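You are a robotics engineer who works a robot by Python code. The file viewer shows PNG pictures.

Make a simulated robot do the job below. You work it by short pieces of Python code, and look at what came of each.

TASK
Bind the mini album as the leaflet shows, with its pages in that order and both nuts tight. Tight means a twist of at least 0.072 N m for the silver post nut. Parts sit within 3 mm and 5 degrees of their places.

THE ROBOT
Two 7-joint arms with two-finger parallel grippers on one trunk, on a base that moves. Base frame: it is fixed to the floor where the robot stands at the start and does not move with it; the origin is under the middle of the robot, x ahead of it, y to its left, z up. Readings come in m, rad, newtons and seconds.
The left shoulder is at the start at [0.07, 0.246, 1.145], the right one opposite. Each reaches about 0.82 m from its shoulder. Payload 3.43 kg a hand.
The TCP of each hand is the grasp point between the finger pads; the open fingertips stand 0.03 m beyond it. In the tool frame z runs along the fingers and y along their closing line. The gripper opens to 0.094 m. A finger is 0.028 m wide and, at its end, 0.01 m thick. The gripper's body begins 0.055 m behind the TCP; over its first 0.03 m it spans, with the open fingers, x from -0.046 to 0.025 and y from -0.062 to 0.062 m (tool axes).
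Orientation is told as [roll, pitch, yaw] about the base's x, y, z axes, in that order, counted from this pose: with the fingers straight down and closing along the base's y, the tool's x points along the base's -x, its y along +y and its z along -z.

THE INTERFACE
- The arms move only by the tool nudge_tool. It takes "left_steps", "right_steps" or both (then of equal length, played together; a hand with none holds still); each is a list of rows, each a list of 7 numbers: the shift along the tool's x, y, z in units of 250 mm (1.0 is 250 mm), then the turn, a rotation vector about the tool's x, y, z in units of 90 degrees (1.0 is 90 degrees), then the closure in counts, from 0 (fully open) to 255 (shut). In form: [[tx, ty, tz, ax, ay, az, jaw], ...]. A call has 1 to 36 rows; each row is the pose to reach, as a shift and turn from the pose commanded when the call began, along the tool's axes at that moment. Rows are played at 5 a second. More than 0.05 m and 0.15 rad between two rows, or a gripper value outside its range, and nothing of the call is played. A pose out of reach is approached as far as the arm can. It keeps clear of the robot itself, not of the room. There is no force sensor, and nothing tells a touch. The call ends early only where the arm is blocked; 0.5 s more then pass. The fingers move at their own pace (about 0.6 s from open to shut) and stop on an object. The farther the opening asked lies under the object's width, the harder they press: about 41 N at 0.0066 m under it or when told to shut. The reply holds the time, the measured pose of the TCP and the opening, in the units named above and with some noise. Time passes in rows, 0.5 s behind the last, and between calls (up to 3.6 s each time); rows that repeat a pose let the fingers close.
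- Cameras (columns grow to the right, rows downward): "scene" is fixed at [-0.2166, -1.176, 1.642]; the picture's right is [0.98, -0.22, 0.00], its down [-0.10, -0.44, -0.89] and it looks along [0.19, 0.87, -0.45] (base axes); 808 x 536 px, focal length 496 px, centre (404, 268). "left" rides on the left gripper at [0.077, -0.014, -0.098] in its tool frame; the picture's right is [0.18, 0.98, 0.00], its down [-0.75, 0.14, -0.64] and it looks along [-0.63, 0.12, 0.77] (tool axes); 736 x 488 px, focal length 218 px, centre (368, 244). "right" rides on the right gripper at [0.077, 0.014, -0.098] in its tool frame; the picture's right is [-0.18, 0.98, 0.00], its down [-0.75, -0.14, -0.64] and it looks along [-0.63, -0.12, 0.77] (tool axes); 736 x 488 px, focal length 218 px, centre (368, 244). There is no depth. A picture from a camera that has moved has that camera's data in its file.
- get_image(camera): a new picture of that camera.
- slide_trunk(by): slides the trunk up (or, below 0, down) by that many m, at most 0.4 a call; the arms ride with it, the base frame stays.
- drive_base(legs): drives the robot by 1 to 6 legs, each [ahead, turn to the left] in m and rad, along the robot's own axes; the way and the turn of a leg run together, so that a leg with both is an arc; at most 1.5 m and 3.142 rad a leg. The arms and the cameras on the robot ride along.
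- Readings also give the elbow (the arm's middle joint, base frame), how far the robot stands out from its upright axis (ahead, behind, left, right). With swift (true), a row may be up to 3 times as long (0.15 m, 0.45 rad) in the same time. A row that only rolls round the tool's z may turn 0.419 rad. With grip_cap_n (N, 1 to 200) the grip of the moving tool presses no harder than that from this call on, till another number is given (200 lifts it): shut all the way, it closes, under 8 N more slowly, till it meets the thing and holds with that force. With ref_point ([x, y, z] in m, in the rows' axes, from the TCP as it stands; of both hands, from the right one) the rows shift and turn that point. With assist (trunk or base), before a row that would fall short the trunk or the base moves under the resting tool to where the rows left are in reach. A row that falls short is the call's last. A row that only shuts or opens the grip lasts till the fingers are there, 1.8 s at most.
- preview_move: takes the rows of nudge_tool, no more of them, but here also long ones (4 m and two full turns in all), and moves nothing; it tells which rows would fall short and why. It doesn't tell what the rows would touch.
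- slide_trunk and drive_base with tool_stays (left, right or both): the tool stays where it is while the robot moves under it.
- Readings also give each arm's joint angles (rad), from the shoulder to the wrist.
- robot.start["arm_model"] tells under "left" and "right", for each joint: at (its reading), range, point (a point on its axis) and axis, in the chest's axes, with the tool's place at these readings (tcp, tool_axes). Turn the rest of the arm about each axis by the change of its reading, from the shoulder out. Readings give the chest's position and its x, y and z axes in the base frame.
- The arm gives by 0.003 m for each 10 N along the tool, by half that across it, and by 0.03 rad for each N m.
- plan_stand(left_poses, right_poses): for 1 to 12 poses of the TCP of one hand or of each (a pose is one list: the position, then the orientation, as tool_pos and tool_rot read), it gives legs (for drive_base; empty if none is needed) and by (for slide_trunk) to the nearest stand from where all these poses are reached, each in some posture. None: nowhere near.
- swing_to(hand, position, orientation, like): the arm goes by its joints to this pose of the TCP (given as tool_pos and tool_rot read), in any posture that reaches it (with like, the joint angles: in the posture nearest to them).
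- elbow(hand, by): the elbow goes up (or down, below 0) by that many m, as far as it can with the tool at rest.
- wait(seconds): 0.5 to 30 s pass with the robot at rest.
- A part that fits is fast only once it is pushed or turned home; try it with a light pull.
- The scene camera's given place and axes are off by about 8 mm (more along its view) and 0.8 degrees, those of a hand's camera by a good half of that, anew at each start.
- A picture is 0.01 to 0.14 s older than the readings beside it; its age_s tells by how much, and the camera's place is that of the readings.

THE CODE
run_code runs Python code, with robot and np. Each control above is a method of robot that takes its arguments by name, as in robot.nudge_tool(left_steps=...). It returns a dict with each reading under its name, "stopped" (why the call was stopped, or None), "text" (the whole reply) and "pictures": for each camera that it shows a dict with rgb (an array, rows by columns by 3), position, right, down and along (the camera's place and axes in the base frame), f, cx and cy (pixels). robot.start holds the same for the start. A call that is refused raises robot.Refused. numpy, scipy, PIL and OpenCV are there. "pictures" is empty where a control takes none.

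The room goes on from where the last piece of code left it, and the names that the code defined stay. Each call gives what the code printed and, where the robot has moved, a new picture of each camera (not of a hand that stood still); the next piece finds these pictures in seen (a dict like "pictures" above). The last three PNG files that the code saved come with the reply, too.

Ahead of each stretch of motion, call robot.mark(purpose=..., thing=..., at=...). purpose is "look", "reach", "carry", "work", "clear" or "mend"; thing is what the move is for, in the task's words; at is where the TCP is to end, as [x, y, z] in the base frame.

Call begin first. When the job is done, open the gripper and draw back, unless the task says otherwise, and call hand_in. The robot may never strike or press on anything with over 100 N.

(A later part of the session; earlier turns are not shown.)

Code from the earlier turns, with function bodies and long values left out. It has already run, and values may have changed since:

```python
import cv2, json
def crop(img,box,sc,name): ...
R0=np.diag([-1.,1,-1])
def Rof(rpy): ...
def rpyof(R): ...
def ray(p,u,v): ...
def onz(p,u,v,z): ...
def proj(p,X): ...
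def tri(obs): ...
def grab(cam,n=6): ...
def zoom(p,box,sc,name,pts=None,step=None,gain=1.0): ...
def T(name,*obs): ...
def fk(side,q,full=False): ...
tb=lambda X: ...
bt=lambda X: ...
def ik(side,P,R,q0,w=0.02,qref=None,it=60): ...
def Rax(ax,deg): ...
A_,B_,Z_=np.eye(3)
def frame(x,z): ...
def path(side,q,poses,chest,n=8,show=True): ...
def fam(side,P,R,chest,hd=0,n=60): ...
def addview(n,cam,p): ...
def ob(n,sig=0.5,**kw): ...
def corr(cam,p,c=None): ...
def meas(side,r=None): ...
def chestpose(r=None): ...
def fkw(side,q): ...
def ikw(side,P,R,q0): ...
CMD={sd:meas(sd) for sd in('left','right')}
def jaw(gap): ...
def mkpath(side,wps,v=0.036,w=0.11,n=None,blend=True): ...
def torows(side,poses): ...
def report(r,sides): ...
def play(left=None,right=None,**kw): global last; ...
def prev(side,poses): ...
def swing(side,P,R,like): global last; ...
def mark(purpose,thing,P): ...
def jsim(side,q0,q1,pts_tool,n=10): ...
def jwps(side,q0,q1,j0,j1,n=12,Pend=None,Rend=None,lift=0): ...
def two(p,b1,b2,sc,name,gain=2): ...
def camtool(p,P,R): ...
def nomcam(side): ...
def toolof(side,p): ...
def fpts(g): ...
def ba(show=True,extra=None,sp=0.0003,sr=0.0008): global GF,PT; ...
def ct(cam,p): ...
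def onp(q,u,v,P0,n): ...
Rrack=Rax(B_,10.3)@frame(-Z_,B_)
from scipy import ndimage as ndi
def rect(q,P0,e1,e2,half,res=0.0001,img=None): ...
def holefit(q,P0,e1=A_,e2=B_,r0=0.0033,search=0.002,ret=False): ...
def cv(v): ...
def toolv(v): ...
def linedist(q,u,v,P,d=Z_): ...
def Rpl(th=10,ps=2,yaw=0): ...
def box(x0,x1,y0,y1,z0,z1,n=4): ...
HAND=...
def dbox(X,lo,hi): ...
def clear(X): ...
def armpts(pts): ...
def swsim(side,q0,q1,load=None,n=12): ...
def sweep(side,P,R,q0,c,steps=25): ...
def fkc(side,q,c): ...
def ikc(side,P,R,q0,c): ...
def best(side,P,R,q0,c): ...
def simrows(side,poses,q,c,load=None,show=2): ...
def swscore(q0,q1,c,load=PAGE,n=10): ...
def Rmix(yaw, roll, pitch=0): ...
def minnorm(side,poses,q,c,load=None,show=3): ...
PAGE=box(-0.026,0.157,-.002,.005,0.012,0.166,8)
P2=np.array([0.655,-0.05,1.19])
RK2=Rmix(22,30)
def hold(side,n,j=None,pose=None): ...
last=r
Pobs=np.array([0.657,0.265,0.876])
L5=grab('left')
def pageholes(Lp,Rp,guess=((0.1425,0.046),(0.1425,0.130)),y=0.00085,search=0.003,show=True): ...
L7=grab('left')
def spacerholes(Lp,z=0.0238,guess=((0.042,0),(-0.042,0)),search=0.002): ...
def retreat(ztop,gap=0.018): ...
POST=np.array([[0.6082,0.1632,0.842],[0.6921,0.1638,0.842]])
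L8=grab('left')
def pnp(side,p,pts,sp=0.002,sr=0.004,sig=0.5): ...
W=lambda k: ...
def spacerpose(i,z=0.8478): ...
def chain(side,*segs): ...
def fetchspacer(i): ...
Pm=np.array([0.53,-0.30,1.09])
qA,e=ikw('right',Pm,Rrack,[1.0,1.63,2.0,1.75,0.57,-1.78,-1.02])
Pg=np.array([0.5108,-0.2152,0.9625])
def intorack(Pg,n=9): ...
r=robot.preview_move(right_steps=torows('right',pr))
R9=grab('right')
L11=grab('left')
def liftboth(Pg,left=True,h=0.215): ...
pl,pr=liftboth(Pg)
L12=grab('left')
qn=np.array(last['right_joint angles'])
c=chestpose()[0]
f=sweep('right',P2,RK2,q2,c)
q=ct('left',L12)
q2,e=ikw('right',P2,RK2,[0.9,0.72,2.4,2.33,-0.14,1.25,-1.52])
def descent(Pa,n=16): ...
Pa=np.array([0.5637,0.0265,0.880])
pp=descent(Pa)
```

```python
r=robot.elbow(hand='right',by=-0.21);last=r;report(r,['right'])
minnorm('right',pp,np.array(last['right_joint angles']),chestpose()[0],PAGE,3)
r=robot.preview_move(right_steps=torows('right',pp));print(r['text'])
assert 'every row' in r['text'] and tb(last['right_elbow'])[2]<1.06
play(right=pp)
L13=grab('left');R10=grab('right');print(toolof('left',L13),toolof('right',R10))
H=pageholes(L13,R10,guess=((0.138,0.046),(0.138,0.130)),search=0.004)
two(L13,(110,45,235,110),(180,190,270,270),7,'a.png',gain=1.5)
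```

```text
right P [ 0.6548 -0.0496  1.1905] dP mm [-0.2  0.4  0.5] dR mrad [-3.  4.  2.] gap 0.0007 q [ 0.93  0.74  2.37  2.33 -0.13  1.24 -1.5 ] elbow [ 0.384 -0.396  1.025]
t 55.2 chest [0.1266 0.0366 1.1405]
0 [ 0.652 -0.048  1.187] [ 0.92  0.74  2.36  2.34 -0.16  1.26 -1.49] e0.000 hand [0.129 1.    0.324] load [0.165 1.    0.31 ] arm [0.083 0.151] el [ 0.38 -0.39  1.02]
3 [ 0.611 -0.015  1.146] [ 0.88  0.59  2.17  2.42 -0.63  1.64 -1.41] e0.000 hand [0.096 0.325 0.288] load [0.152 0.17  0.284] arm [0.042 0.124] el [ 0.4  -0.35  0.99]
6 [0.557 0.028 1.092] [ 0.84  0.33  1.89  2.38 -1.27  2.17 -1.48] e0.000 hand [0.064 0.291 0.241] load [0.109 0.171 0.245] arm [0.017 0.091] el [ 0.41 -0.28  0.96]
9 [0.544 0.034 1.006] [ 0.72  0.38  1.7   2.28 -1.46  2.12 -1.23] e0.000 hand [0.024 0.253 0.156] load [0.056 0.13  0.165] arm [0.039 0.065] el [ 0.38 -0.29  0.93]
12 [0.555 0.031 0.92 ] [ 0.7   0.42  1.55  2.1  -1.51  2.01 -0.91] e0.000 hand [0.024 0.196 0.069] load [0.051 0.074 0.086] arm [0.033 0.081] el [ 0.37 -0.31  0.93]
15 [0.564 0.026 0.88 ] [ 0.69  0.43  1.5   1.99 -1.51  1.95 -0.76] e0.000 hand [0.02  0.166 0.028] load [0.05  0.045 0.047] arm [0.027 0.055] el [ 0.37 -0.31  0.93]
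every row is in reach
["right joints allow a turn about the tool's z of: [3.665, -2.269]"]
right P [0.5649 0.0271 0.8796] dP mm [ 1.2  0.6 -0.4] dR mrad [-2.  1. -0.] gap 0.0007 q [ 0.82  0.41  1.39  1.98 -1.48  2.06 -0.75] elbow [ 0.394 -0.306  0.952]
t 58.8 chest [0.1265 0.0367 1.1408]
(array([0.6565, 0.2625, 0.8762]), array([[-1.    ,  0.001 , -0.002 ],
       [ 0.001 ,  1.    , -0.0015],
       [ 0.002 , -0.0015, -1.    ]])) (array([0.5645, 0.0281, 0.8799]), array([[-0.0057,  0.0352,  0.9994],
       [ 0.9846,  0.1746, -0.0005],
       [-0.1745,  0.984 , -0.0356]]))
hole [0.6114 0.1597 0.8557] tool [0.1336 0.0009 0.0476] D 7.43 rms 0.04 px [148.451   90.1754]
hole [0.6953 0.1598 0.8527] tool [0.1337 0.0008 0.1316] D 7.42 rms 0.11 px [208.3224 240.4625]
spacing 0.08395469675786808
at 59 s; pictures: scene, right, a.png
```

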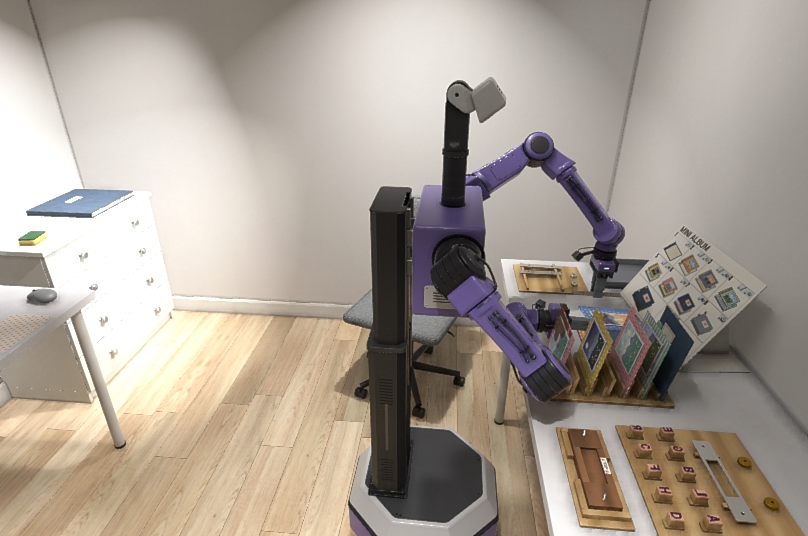

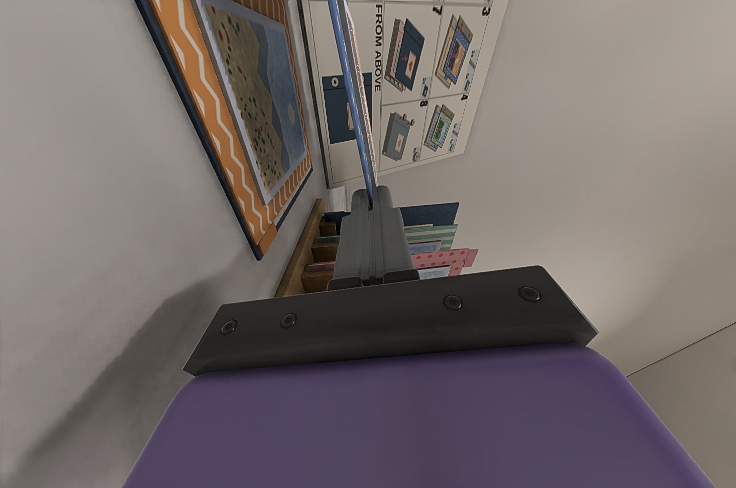

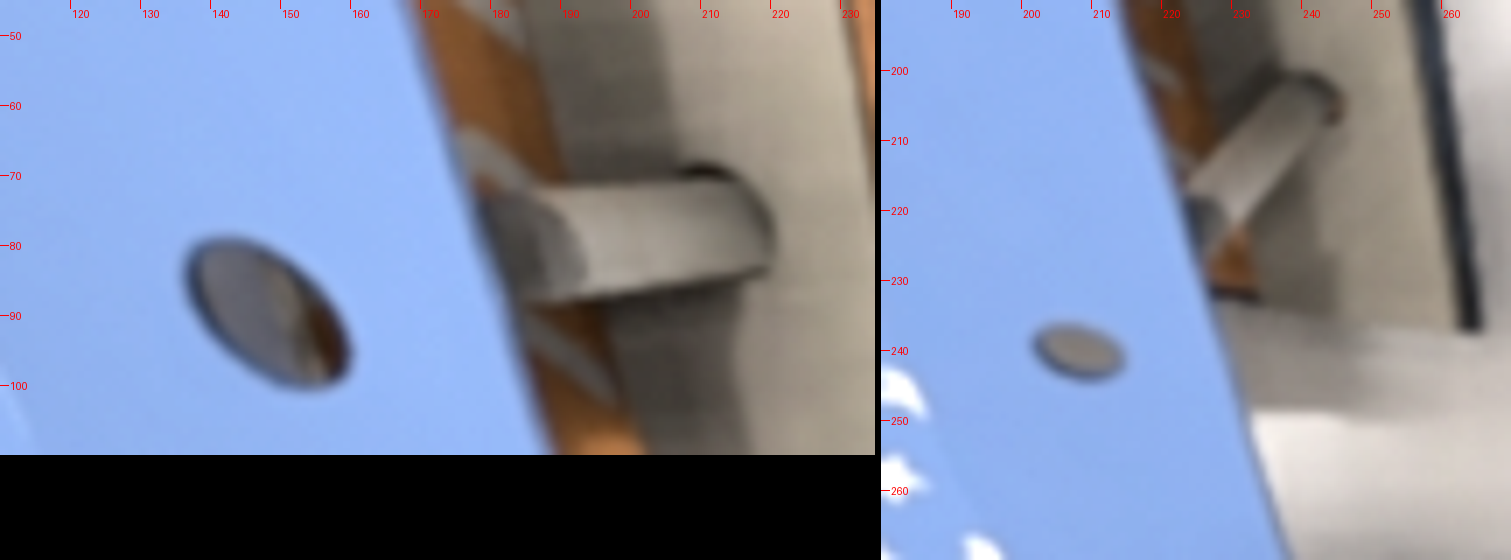

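```python
def gray(p): return cv2.cvtColor(p['rgb'],cv2.COLOR_RGB2GRAY)
def patchshift(p0,p1,uv,h=12,guess=(0,0)):
    a=gray(p0).astype(np.float32);b=gray(p1).astype(np.float32)
    t=cv2.getRectSubPix(a,(2*h+1,2*h+1),(uv[0]-.5,uv[1]-.5));S=8
    w=cv2.getRectSubPix(b,(2*h+1+2*S,2*h+1+2*S),(uv[0]+guess[0]-.5,uv[1]+guess[1]-.5))
    t=cv2.resize(t,None,fx=8,fy=8,interpolation=cv2.INTER_CUBIC);w=cv2.resize(w,None,fx=8,fy=8,interpolation=cv2.INTER_CUBIC)
    m=cv2.matchTemplate(w,t,cv2.TM_CCOEFF_NORMED);_,sc,_,loc=cv2.minMaxLoc(m)
    return np.array(uv)+guess+np.array(loc)/8-S,sc
q5=ct('left',L5)
LM=[((564,175.5),0.8203),((625,204),0.8203),((457,206),0.806),((545,70),0.8165),((666,240),0.806),((480,266),0.83),((651,287),0.83),((263.5,237),0.803),((575,282),0.818)]
LMX=[onp(q5,*uv,[0,0,z],Z_) for uv,z in LM]
def locate(p,skip=()):
    """camera pose in the frame of still L5, from fixed features"""
    q=ct('left',p);pts=[]
    for i,((uv,z),X) in enumerate(zip(LM,LMX)):
        if i in skip:continue
        u,sc=patchshift(L5,p,uv,h=10 if i!=7 else 5,guess=proj(q,X)-uv)
        if sc>0.75:pts.append((X,u,0.25))
    print(len(pts),'features',end=' ')
    return pnp('left',p,pts,sp=0.002,sr=0.003)
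P5=np.array([onp(q5,165.3,78.3,[0,0,0.842],Z_),onp(q5,215.8,228.4,[0,0,0.842],Z_)]);print(P5)
def shaft(q,Pp,zs=(0.818,0.822,0.826)):
    out=[]
    for zz in zs:
        Pc=np.array([Pp[0],Pp[1],zz]);e1=np.cross(Pc-q['position'],Z_);e1/=np.linalg.norm(e1)
        im,x,y=rect(q,Pc,e1,Z_,(0.006,0.0015),0.0001);g=np.linalg.norm(np.gradient(ndi.gaussian_filter1d(im.mean(0),1,axis=0),axis=0),axis=1)
        out.append(np.round([x[15+np.argmax(g[15:45])]*1000,x[75+np.argmax(g[75:105])]*1000],1).tolist())
    return np.round(e1,2),out
for nm,p in(('L7',L7),('L12',L12),('L13',L13)):
    q,(P,R)=locate(p);print(nm,P,[proj(q,X) for X in P5]);print(shaft(q,P5[0]),shaft(q,P5[1]))
print(shaft(q5,P5[0]),shaft(q5,P5[1]))
```

```text
[[0.6081 0.1629 0.842 ]
 [0.6916 0.1642 0.842 ]]
9 features pnp [ 0.  -0.   0.2  0.3  0.8  0.2] res [0.1 0.1 0.2 0.3 0.1 0.  0.  0.5 0.1]
L7 [0.6565 0.2658 0.874 ] [array([164.2116,  77.9256]), array([215.1511, 228.5478])]
(array([-0.97, -0.25,  0.  ]), [[-4.2, 2.4], [-4.3, 2.7], [-3.3, 2.6]]) (array([-0.63, -0.78,  0.  ]), [[-4.0, 2.6], [-3.8, 1.8], [-3.3, 3.5]])
9 features pnp [ 2.   0.3 -0.1  2.1  0.5  1.1] res [0.1 0.1 0.3 0.2 0.1 0.3 0.2 0.5 0.1]
L12 [0.656  0.2643 0.8763] [array([172.4977,  80.6399]), array([219.6039, 227.9783])]
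(array([-0.97, -0.26,  0.  ]), [[-3.4, 2.2], [-3.5, 2.2], [-3.4, 2.2]]) (array([-0.62, -0.78,  0.  ]), [[-3.0, 2.5], [-3.3, 2.6], [-2.9, 2.7]])
9 features pnp [2.  0.1 0.4 0.8 0.3 1. ] res [0.1 0.1 0.3 0.2 0.  0.3 0.3 0.5 0.1]
L13 [0.6563 0.2645 0.8759] [array([170.902 ,  79.6156]), array([218.9645, 227.7659])]
(array([-0.97, -0.26,  0.  ]), [[-3.7, 2.3], [-3.8, 2.3], [-3.7, 2.4]]) (array([-0.62, -0.78,  0.  ]), [[-3.2, 2.8], [-3.4, 2.8], [-3.4, 2.7]])
(array([-0.97, -0.25,  0.  ]), [[-3.0, 2.9], [-3.1, 3.0], [-3.2, 1.6]]) (array([-0.63, -0.78,  0.  ]), [[-3.5, 2.8], [-3.4, 2.8], [-3.5, 2.4]])
at 59 s; pictures: none, as the robot has not moved
```

```python
def pageoffset(Lp,Rp,posts,guess=((0.136,0.046),(0.136,0.130)),y=0.00085,search=0.004,skip=()):
    q,_=locate(Lp,skip);P,R=toolof('right',Rp);H=[]
    for x,z in guess:
        C,r_,e=holefit(q,P+R@[x,y,z],R[:,0],R[:,2],r0=0.0037,search=search);H.append(C)
        print('hole',C,'tool',R.T@(C-P),'D %.2f rms %.2f'%(2000*r_,1000*e),'px',proj(q,C))
    H=np.array(H);k=np.linalg.norm(posts[1]-posts[0])/np.linalg.norm(H[1]-H[0]);H2=q['position']+(H-q['position'])*k
    print('scale',round(k,4),'raw offset mm',np.round((posts-H)*1000,1).tolist(),'scaled',np.round((posts-H2)*1000,1).tolist())
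    Hm=0.3*H+0.7*H2;d=posts-Hm;yaw=np.degrees((d[1,1]-d[0,1])/0.084)
    return d.mean(0),yaw,Hm,q
POSTS=np.array([[0.6086,0.1631,0.842],[0.6921,0.1643,0.842]])
d,yaw,Hm,q=pageoffset(L13,R10,POSTS);print(d,yaw,Hm)
```

```text
9 features pnp [2.  0.1 0.4 0.8 0.3 1. ] res [0.1 0.1 0.3 0.2 0.  0.3 0.3 0.5 0.1]
hole [0.6112 0.1618 0.8554] tool [0.1357 0.0009 0.0474] D 7.45 rms 0.04 px [148.4306  90.1758]
hole [0.695  0.1618 0.8524] tool [0.1358 0.0009 0.1313] D 7.42 rms 0.11 px [208.3287 240.4833]
scale 0.9951 raw offset mm [[-2.6, 1.3, -13.4], [-2.9, 2.5, -10.4]] scaled [[-2.4, 0.9, -13.9], [-2.4, 2.0, -10.9]]
[-0.0025  0.0016 -0.0123] 0.7796947920008865 [[0.6111 0.1621 0.8558]
 [0.6946 0.1621 0.8528]]
at 59 s; pictures: none, as the robot has not moved
```

```python
def thread(d,yaw,Hm,zend=0.8562,ztip=0.842):
    P,R=CMD['right'];M=Hm.mean(0);Rz=Rax(Z_,yaw);P1=M+Rz@(P-M)+[d[0],d[1],0];R1=Rz@R
    gap=Hm[:,2].min()-0.002-ztip
    a=P1-[0,0,max(gap-0.003,0)];b=P1.copy();b[2]=zend
    return chain('right',([(a,R1,None)],3),([(b,R1,None)],6))
play(right=thread(np.array([-0.0025,0.0015]),0.6,Hm))
L14=grab('left')
two(L14,(145,45,250,110),(185,190,270,260),7.5,'a.png',gain=1.3)
```

```text
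["right joints allow a turn about the tool's z of: [3.665, -2.269]"]
right P [0.562  0.027  0.8546] dP mm [-0.7 -0.1 -1.6] dR mrad [-3.  1. -4.] gap 0.0007 q [ 0.8   0.4   1.36  1.92 -1.49  2.03 -0.68] elbow [ 0.384 -0.302  0.941]
t 61.2 chest [0.1266 0.0367 1.1403]
at 61 s; pictures: scene, right, a.png
```

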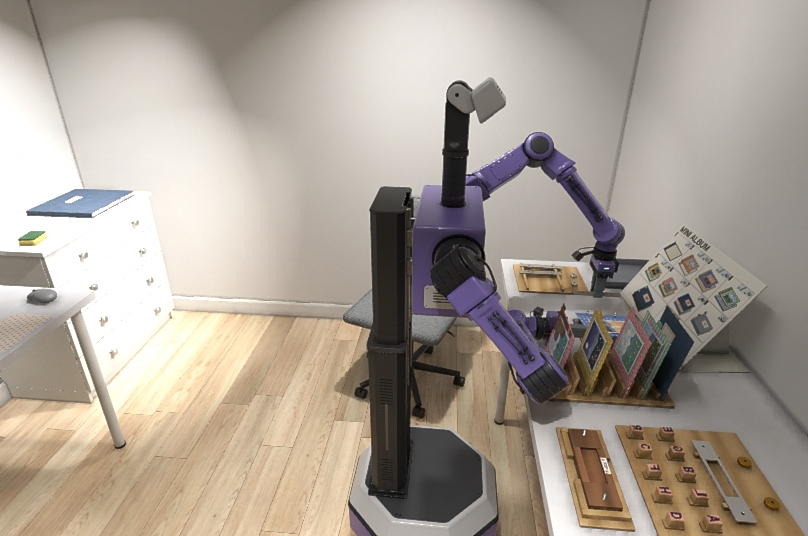

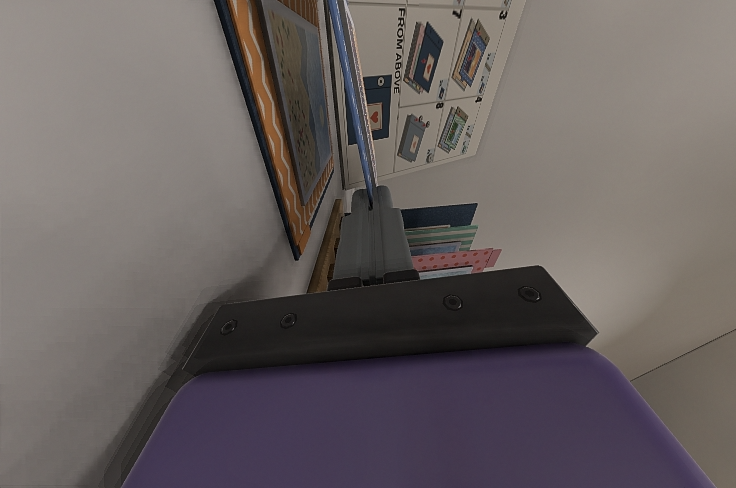

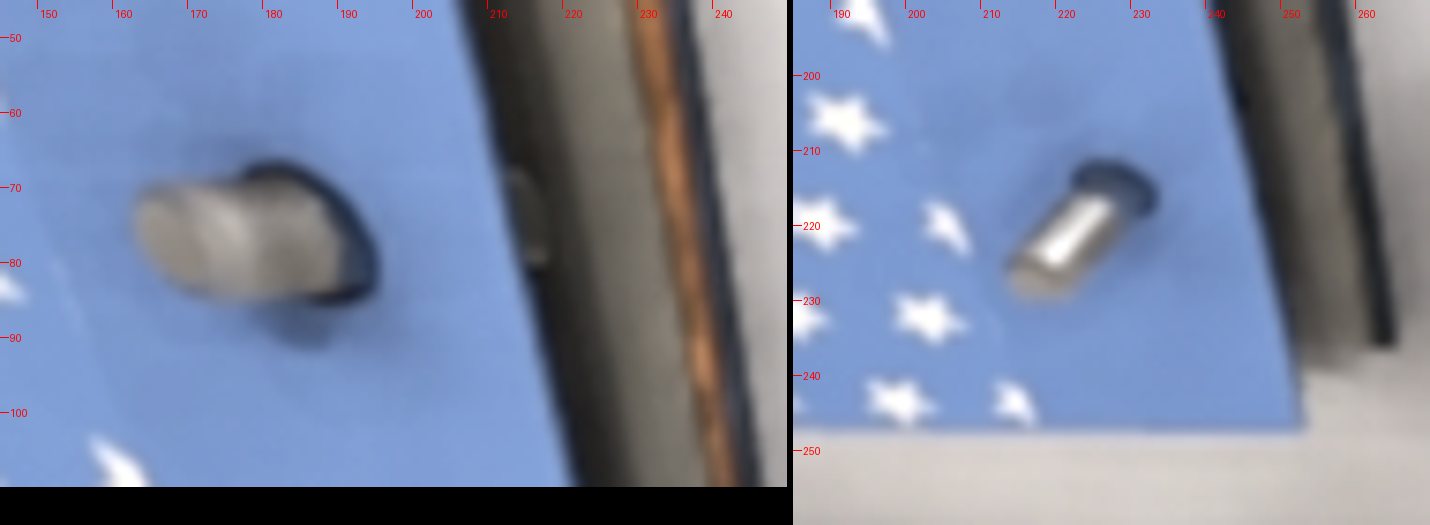

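```python
q,_=locate(L14);print([onp(q,*uv,[0,0,.842],Z_) for uv in[(169.3,77.7),(218.5,226.6)]], onp(q,265.3,236.3,[0,0,.803],Z_),LMX[7])
SH=spacerholes(L11,z=0.0252,search=0.003)
def spacerhover(SH,z=0.874,bias=(0.0003,0.0008),ybias=-0.15):
    v=SH[0]-SH[1];yaw=np.degrees(np.arctan2(*(POSTS[1]-POSTS[0])[[1,0]])+np.arctan2(v[1],v[0]))+ybias
    Rs=Rax(Z_,yaw)@R0;Ph=POSTS[0]-Rs@np.array([SH[0][0],SH[0][1],0])+[bias[0],bias[1],0];Ph[2]=z
    print('hover',Ph,yaw)
    return Ph,Rs
Ph,Rs=spacerhover(SH,0.879)
pr=retreat(0.807)
r=robot.preview_move(right_steps=torows('right',pr));print(r['text'])
assert 'every row' in r['text']
pl=hold('left',13)+mkpath('left',[((Ph+CMD['left'][0])/2+[0,0,0.006],None,None),(Ph,Rs,None)],n=10)
mark('clear','blue page',P2)
play(left=pl,right=pr)
L15=grab('left');print(toolof('left',L15))
two(L15,(360,110,410,175),(160,200,210,250),12,'b.png',gain=1.4)
```

```text
9 features pnp [ 2.2  0.2  0.4  0.7  0.5 -0.3] res [0.1 0.  0.2 0.1 0.2 0.3 0.1 0.5 0.2]
[array([0.6078, 0.1625, 0.842 ]), array([0.6909, 0.1643, 0.842 ])] [0.7279 0.1781 0.803 ] [0.7279 0.178  0.803 ]
hole tool [ 0.0401 -0.0003  0.0252] D 7.51 rms 0.07 [385.84   148.0431]
hole tool [-0.0439 -0.0002  0.0252] D 7.05 rms 0.21 [358.7476 264.1154]
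spacing 0.08398061238868113
hover [0.649  0.1646 0.879 ] 0.630141322860551
every row is in reach
["left joints allow a turn about the tool's z of: [4.538, -2.618]", "right joints allow a turn about the tool's z of: [4.712, -3.491]"]
left P [0.6502 0.1634 0.8785] dP mm [ 1.2 -1.2 -0.5] dR mrad [ 1.  3. -2.] gap 0.0228 q [ 2.19  0.21  0.5   1.64 -0.51 -0.94  1.01] elbow [0.449 0.324 1.281]
right P [ 0.6571 -0.051   1.1916] dP mm [ 2.1 -1.   1.6] dR mrad [-0.  2. -4.] gap 0.0261 q [ 1.1   0.84  2.21  2.32 -0.11  1.21 -1.34] elbow [ 0.387 -0.416  1.058]
t 67.1 chest [0.1268 0.0367 1.1386]
(array([0.6492, 0.1634, 0.8798]), array([[-1.    , -0.0068, -0.0031],
       [-0.0068,  1.    ,  0.0001],
       [ 0.0031,  0.0001, -1.    ]]))
at 67 s; pictures: scene, right, left, b.png
```

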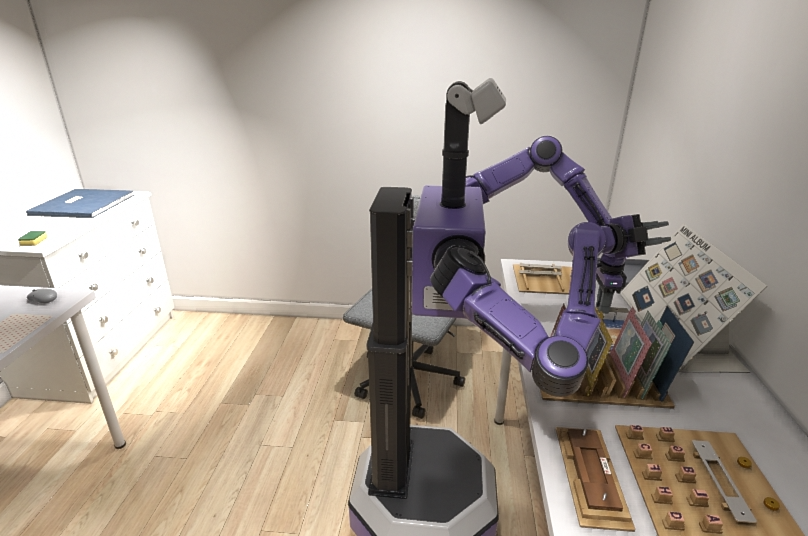

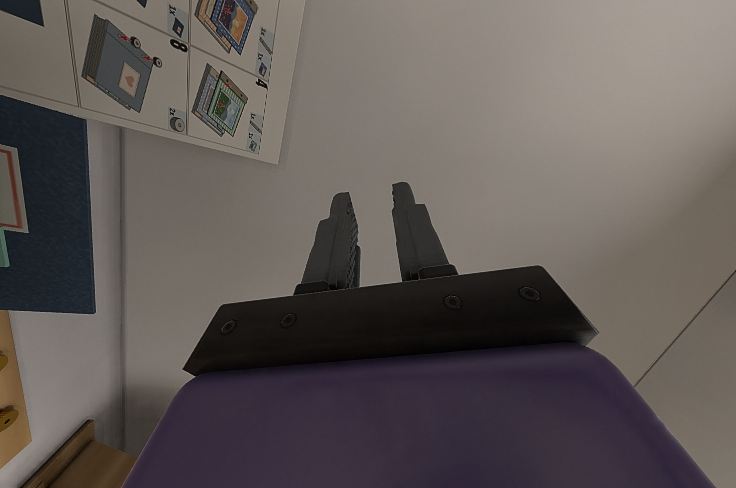

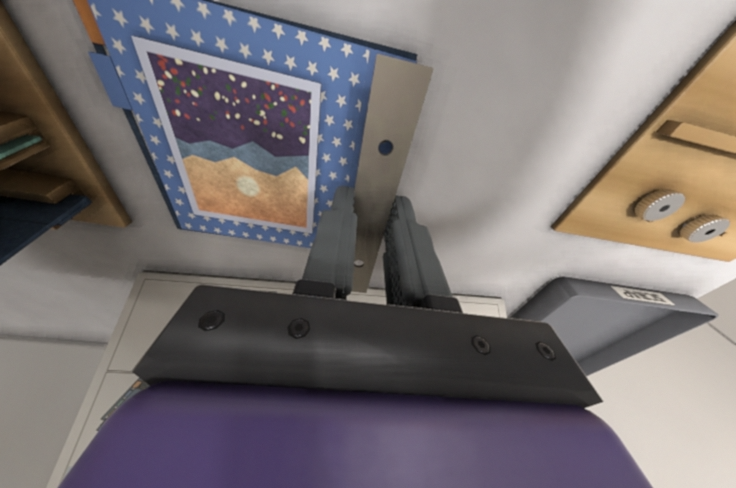

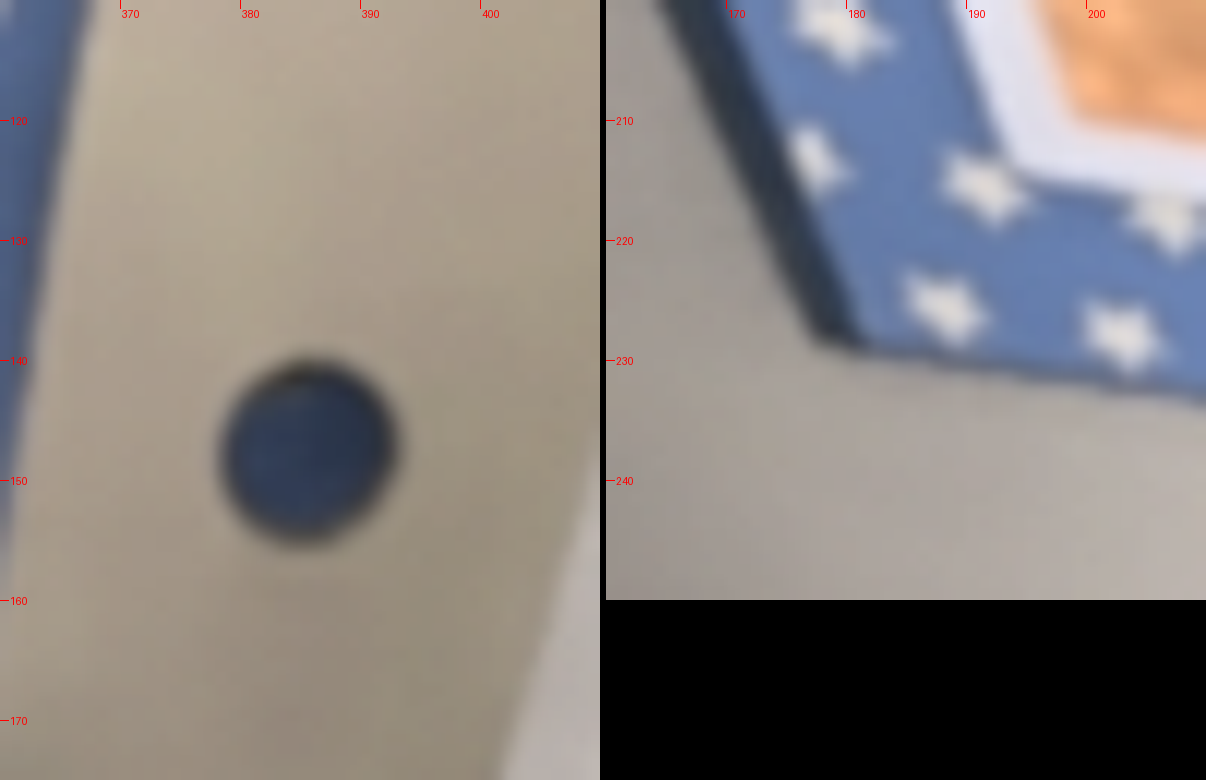

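```python
q=ct('left',L8);pts=[]
for k in('n1','n2'):
    C,r_,e=holefit(q,W(k)+[-.0008,-.0028,0],r0=0.003);pts.append((W(k),proj(q,C),0.4))
pts+=[(W('cfr'),(180,229.7),.6),(W('cnl'),(422,59.7),.8),(W('pnt'),(386.3,142.2),.6)]
q8,_=pnp('left',L8,pts)
LM8=[((662,210),0.8203),((707,233.5),0.8203),((553.5,230.7),0.806),((668,132),0.8165),((134,224),0.806),((566,282),0.83),((716,315),0.83),((145,273),0.805),((642,296),0.818),((503,300),0.805)]
LMX8=[onp(q8,*uv,[0,0,z],Z_) for uv,z in LM8]
def locate8(p):
    q=ct('left',p);pts=[]
    for (uv,z),X in zip(LM8,LMX8):
        u,sc=patchshift(L8,p,uv,h=10,guess=proj(q,X)-uv)
        if sc>0.8:pts.append((X,u,0.25))
    print(len(pts),'features',end=' ')
    return pnp('left',p,pts,sp=0.002,sr=0.003)
q,(P,R)=locate8(L15);print(P,R[1,0])
print('holes',[P+R@h for h in SH])
print('corners now',onp(q,177.3,229,[0,0,.8035],Z_),'before',onp(q8,180,229.7,[0,0,.8035],Z_))
two(L15,(395,40,440,75),(360,125,410,165),14,'a.png',gain=1.3);two(L8,(395,40,440,75),(360,125,410,165),14,'b.png',gain=1.3)
print('post px',proj(q,[0.6081,0.1631,0.842]),proj(q8,[0.6081,0.1631,0.842]),proj(q,onp(q8,421.7,59.5,[0,0,.8],Z_)))
```

```text
pnp [ 1.3  0.5  0.7 -0.   1.9  1.8] res [0.1 0.1 0.5 0.8 0.1]
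10 features pnp [ 0.7 -0.8  2.2 -0.4  3.1  1.1] res [0.1 0.1 0.3 0.2 0.4 0.2 0.1 0.3 0.2 0. ]
[0.6498 0.1647 0.8776] -0.007966555050446687
holes [array([0.6096, 0.1642, 0.8525]), array([0.6936, 0.1649, 0.8522])]
corners now [0.7292 0.0003 0.8035] before [0.7286 0.0007 0.8035]
post px [383.2612 138.7225] [386.141  142.2154] [419.0455  56.0266]
at 67 s; pictures: a.png, b.png
```

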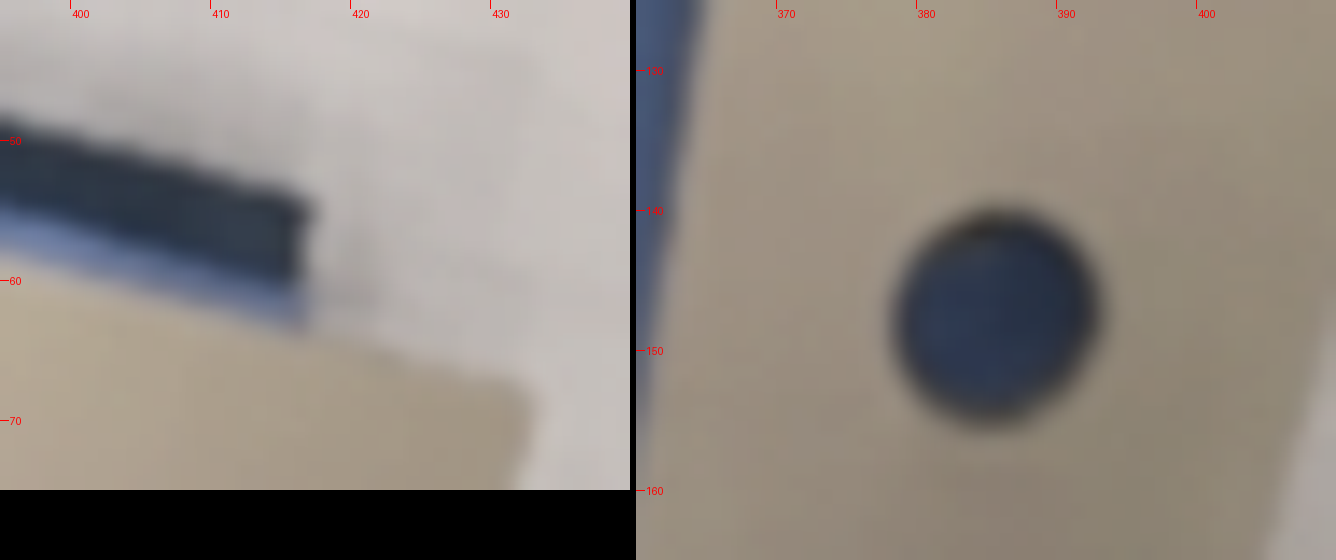

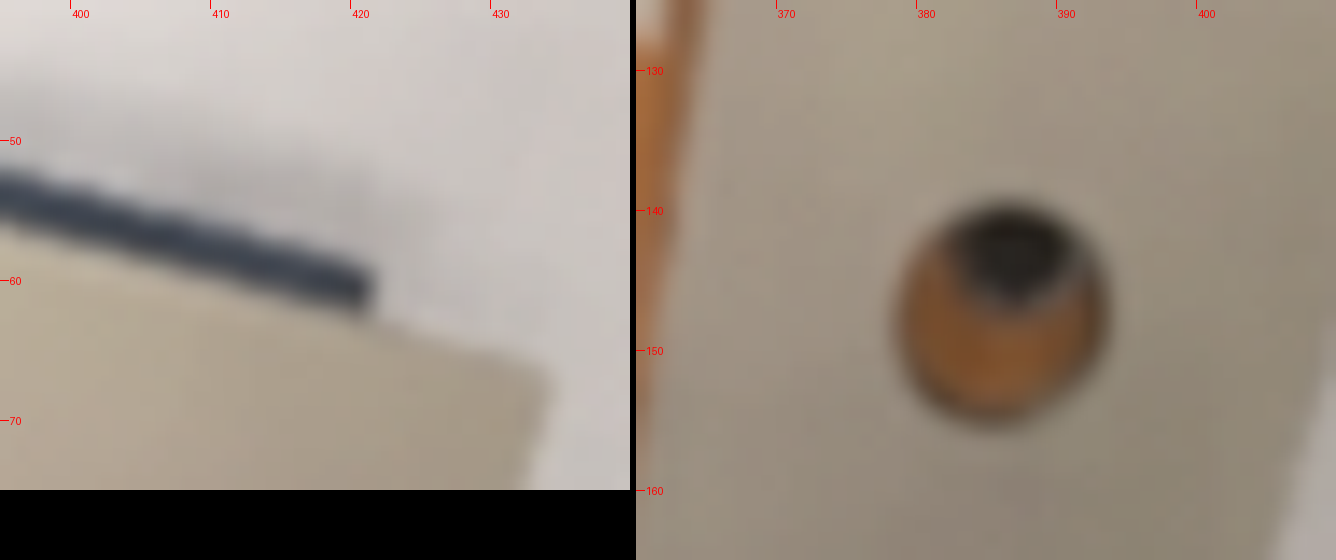

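```python
def spacerdown(d,yaw,ztop):
    P,R=CMD['left'];d=np.array([d[0],d[1],0]);R=Rax(Z_,yaw)@R
    Pd=P+d;Pd[2]=ztop+0.033
    return chain('left',([(P+d+[0,0,-0.004],R,None)],2),([(P+d+[0,0,-0.016],R,None)],3),([(Pd,None,None)],4)),Pd
pl,Pd=spacerdown((-0.0021,-0.0014),0.25,0.8108)
mark('carry','second spacer',Pd)
play(left=pl)
L16=grab('left');print(toolof('left',L16))
zoom(L16,(320,110,440,310),5,'a.png',gain=1.5)
```

```text
["left joints allow a turn about the tool's z of: [4.538, -2.618]"]
left P [0.647  0.1624 0.8434] dP mm [ 0.1 -0.8 -0.4] dR mrad [-1.  3. -0.] gap 0.0228 q [ 2.12  0.17  0.47  1.62 -0.55 -0.86  1.  ] elbow [0.459 0.313 1.268]
t 69.3 chest [0.1268 0.0366 1.1386]
(array([0.6462, 0.1627, 0.8434]), array([[-0.9999, -0.016 , -0.0027],
       [-0.016 ,  0.9999, -0.0013],
       [ 0.0027, -0.0012, -1.    ]]))
at 69 s; pictures: scene, left, a.png
```

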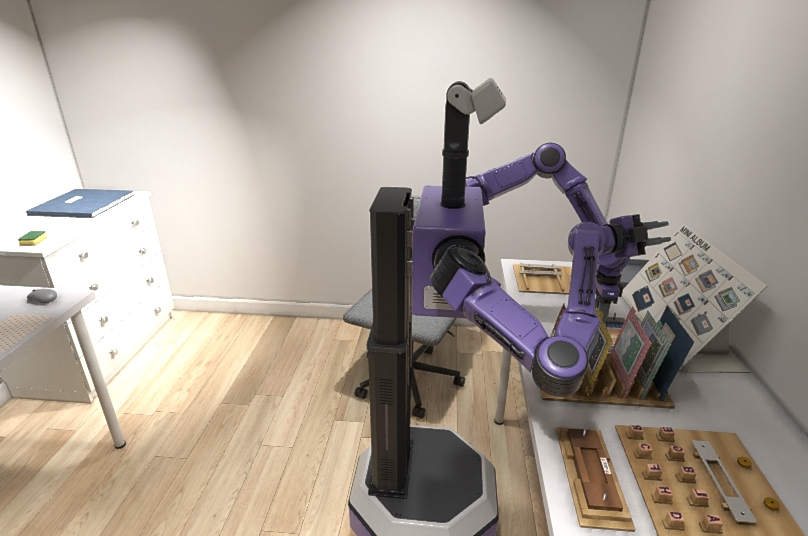

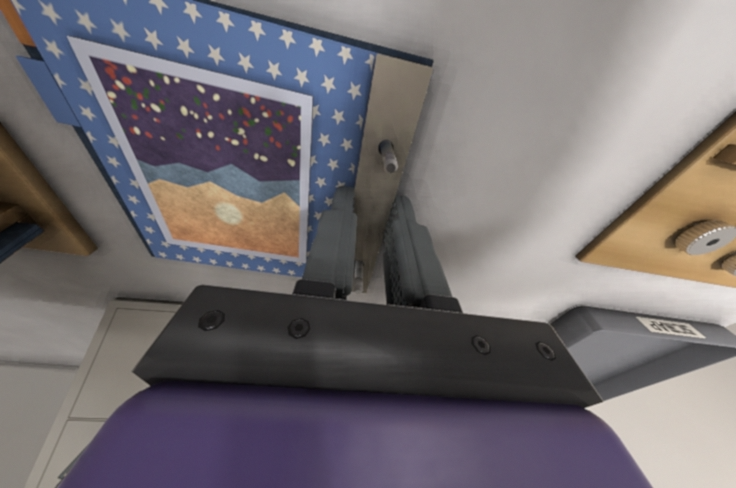

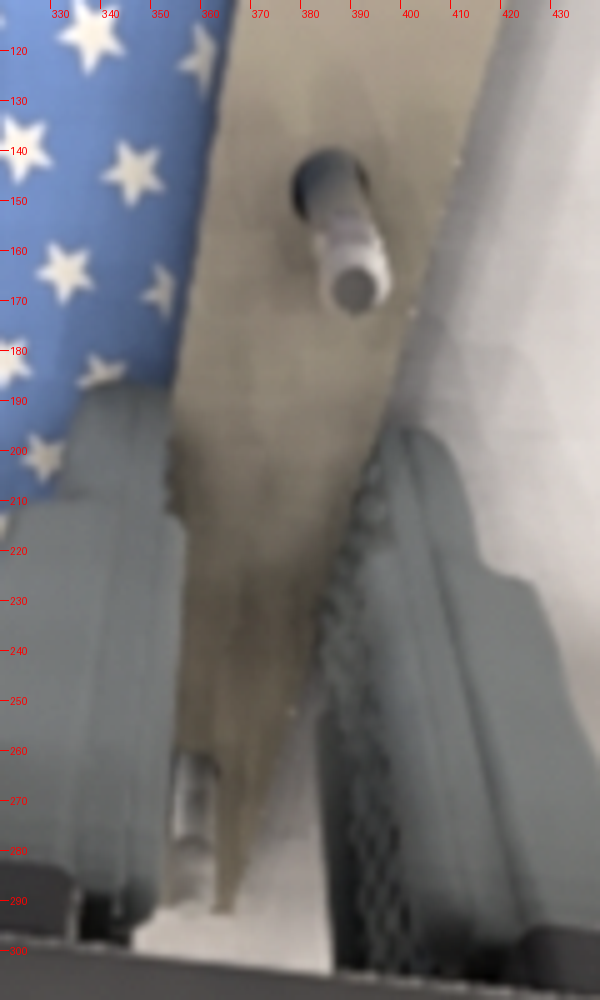

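```python
pl,Ps=fetchspacer(3)
mark('reach','third spacer',Ps)
play(left=pl)
L17=grab('left');spacerholes(L17,z=0.0255,search=0.003)
qn=np.array(last['right_joint angles']);c=chestpose()[0]
for Pm in([0.695,-0.30,1.09],[0.69,-0.29,1.12]):
    f=sweep('right',Pm,Rrack,[1.0,1.0,2.0,1.2,0.2,-1.8,-1.0],c);print(Pm)
    for b in f[:20:4]:print('  ',np.round(b[0],2),np.round(b[1][3],2),[float(x) for x in swscore(qn,b[0],c,load=HAND[:64],n=14)])
```

```text
["left joints allow a turn about the tool's z of: [3.665, -4.189]"]
left P [0.511  0.4603 0.8457] dP mm [ 0.2 -1.2 -2.1] dR mrad [-4. -3.  3.] gap 0.0336 q [ 2.73  0.86 -0.3   2.06 -0.94 -0.74  0.52] elbow [0.303 0.504 1.299]
t 73.5 chest [0.127  0.0361 1.1411]
hole tool [0.0404 0.     0.0255] D 7.35 rms 0.07 [386.5062 147.3653]
hole tool [-0.0437 -0.0004  0.0255] D 6.66 rms 0.21 [358.5869 263.6248]
spacing 0.0840902039991119
[0.695, -0.3, 1.09]
   [ 0.98  0.88  2.52  1.    0.16 -2.08 -0.52] [ 0.37 -0.43  1.05] [0.098, 1.09, 0.119, -0.02]
   [ 1.14  0.97  2.16  1.    0.35 -2.01 -0.67] [ 0.36 -0.44  1.08] [0.079, 1.09, 0.102, -0.02]
   [ 1.35  1.02  1.79  1.    0.54 -1.98 -0.79] [ 0.36 -0.45  1.11] [0.057, 1.09, 0.095, -0.02]
   [ 1.56  1.02  1.42  1.    0.73 -1.97 -0.88] [ 0.37 -0.45  1.13] [0.036, 1.09, 0.097, -0.0]
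   [ 1.76  0.98  1.05  1.    0.94 -2.   -0.97] [ 0.37 -0.44  1.16] [0.015, 1.09, 0.111, 0.01]
[0.69, -0.29, 1.12]
   [ 1.    0.91  2.53  1.08  0.14 -2.01 -0.49] [ 0.36 -0.43  1.06] [0.107, 1.12, 0.116, -0.02]
   [ 1.17  1.01  2.17  1.08  0.32 -1.94 -0.64] [ 0.36 -0.45  1.09] [0.094, 1.12, 0.098, -0.02]
   [ 1.38  1.05  1.8   1.08  0.5  -1.91 -0.76] [ 0.36 -0.45  1.12] [0.077, 1.12, 0.088, -0.02]
   [ 1.61  1.06  1.43  1.08  0.68 -1.9  -0.86] [ 0.36 -0.45  1.14] [0.059, 1.12, 0.088, -0.0]
   [ 1.83  1.02  1.07  1.08  0.87 -1.93 -0.95] [ 0.36 -0.45  1.17] [0.039, 1.12, 0.097, 0.01]
at 74 s; pictures: scene, left
```

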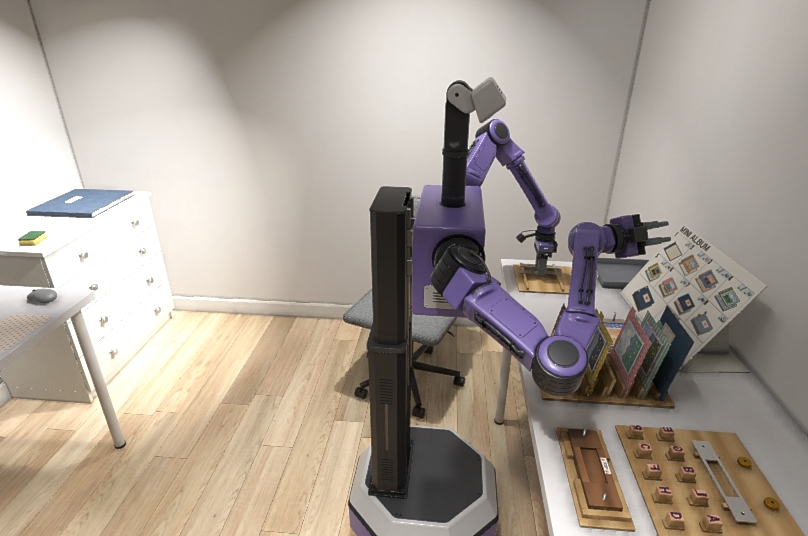

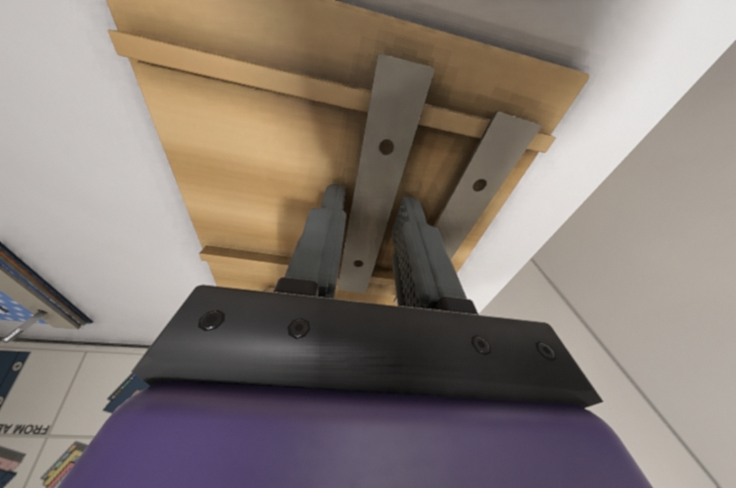

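```python
Pm=np.array([0.69,-0.295,1.135]);qA,e=ikw('right',Pm,Rrack,[1.25,1.03,2.05,1.08,0.4,-1.93,-0.68])
Pg=np.array([0.682,-0.2152,0.9625])
mark('reach','green page',Pg)
swing('right',Pm,Rrack,qA)
pr=intorack(Pg,11)
minnorm('right',pr,np.array(last['right_joint angles']),chestpose()[0],None,3)
r=robot.preview_move(right_steps=torows('right',pr));print(r['text'])
assert 'every row' in r['text']
play(left=hold('left',3,255),right=pr)
R11=grab('right');L18=grab('left')
zoom(R11,(280,120,480,300),6,'a.png',gain=1.9)
```

```text
right P [ 0.6899 -0.295   1.1342] dP mm [-0.1 -0.  -0.8] dR mrad [-1.  2.  4.] gap 0.0261 q [ 1.31  1.03  1.99  1.06  0.42 -1.95 -0.65] elbow [ 0.36  -0.448  1.105]
t 77.4 chest [0.1264 0.0357 1.1404]
0 [ 0.69  -0.294  1.129] [ 1.3   1.03  1.99  1.07  0.42 -1.94 -0.67] e0.000 hand [0.133 1.    0.237] load None arm [0.23  0.258] el [ 0.36 -0.45  1.11]
3 [ 0.688 -0.284  1.064] [ 1.18  1.02  1.97  1.08  0.41 -1.9  -0.82] e0.000 hand [0.072 1.    0.172] load None arm [0.218 0.218] el [ 0.35 -0.45  1.08]
6 [ 0.686 -0.272  0.991] [ 1.07  0.96  1.94  1.03  0.4  -1.89 -0.97] e0.000 hand [0.035 1.    0.099] load None arm [0.195 0.145] el [ 0.36 -0.44  1.06]
9 [ 0.682 -0.221  0.963] [ 1.01  0.94  1.92  1.14  0.31 -1.71 -1.11] e0.000 hand [0.    1.    0.071] load None arm [0.156 0.117] el [ 0.36 -0.43  1.05]
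10 [ 0.682 -0.215  0.962] [ 1.01  0.94  1.92  1.15  0.3  -1.68 -1.12] e0.000 hand [0.   1.   0.07] load None arm [0.15  0.116] el [ 0.36 -0.43  1.05]
every row is in reach
["left joints allow a turn about the tool's z of: [3.665, -4.189]", "right joints allow a turn about the tool's z of: [4.363, -2.094]"]
left P [0.5112 0.4599 0.8458] dP mm [ 0.5 -1.7 -2. ] dR mrad [-4. -3.  3.] gap 0.0226 q [ 2.73  0.85 -0.3   2.06 -0.93 -0.74  0.52] elbow [0.302 0.503 1.295]
right P [ 0.6811 -0.2152  0.9615] dP mm [-0.9  0.  -1. ] dR mrad [-1.  1.  4.] gap 0.0261 q [ 1.03  0.94  1.9   1.15  0.32 -1.69 -1.12] elbow [ 0.356 -0.431  1.048]
t 80.0 chest [0.1266 0.0359 1.1402]
at 80 s; pictures: scene, right, left, a.png
```

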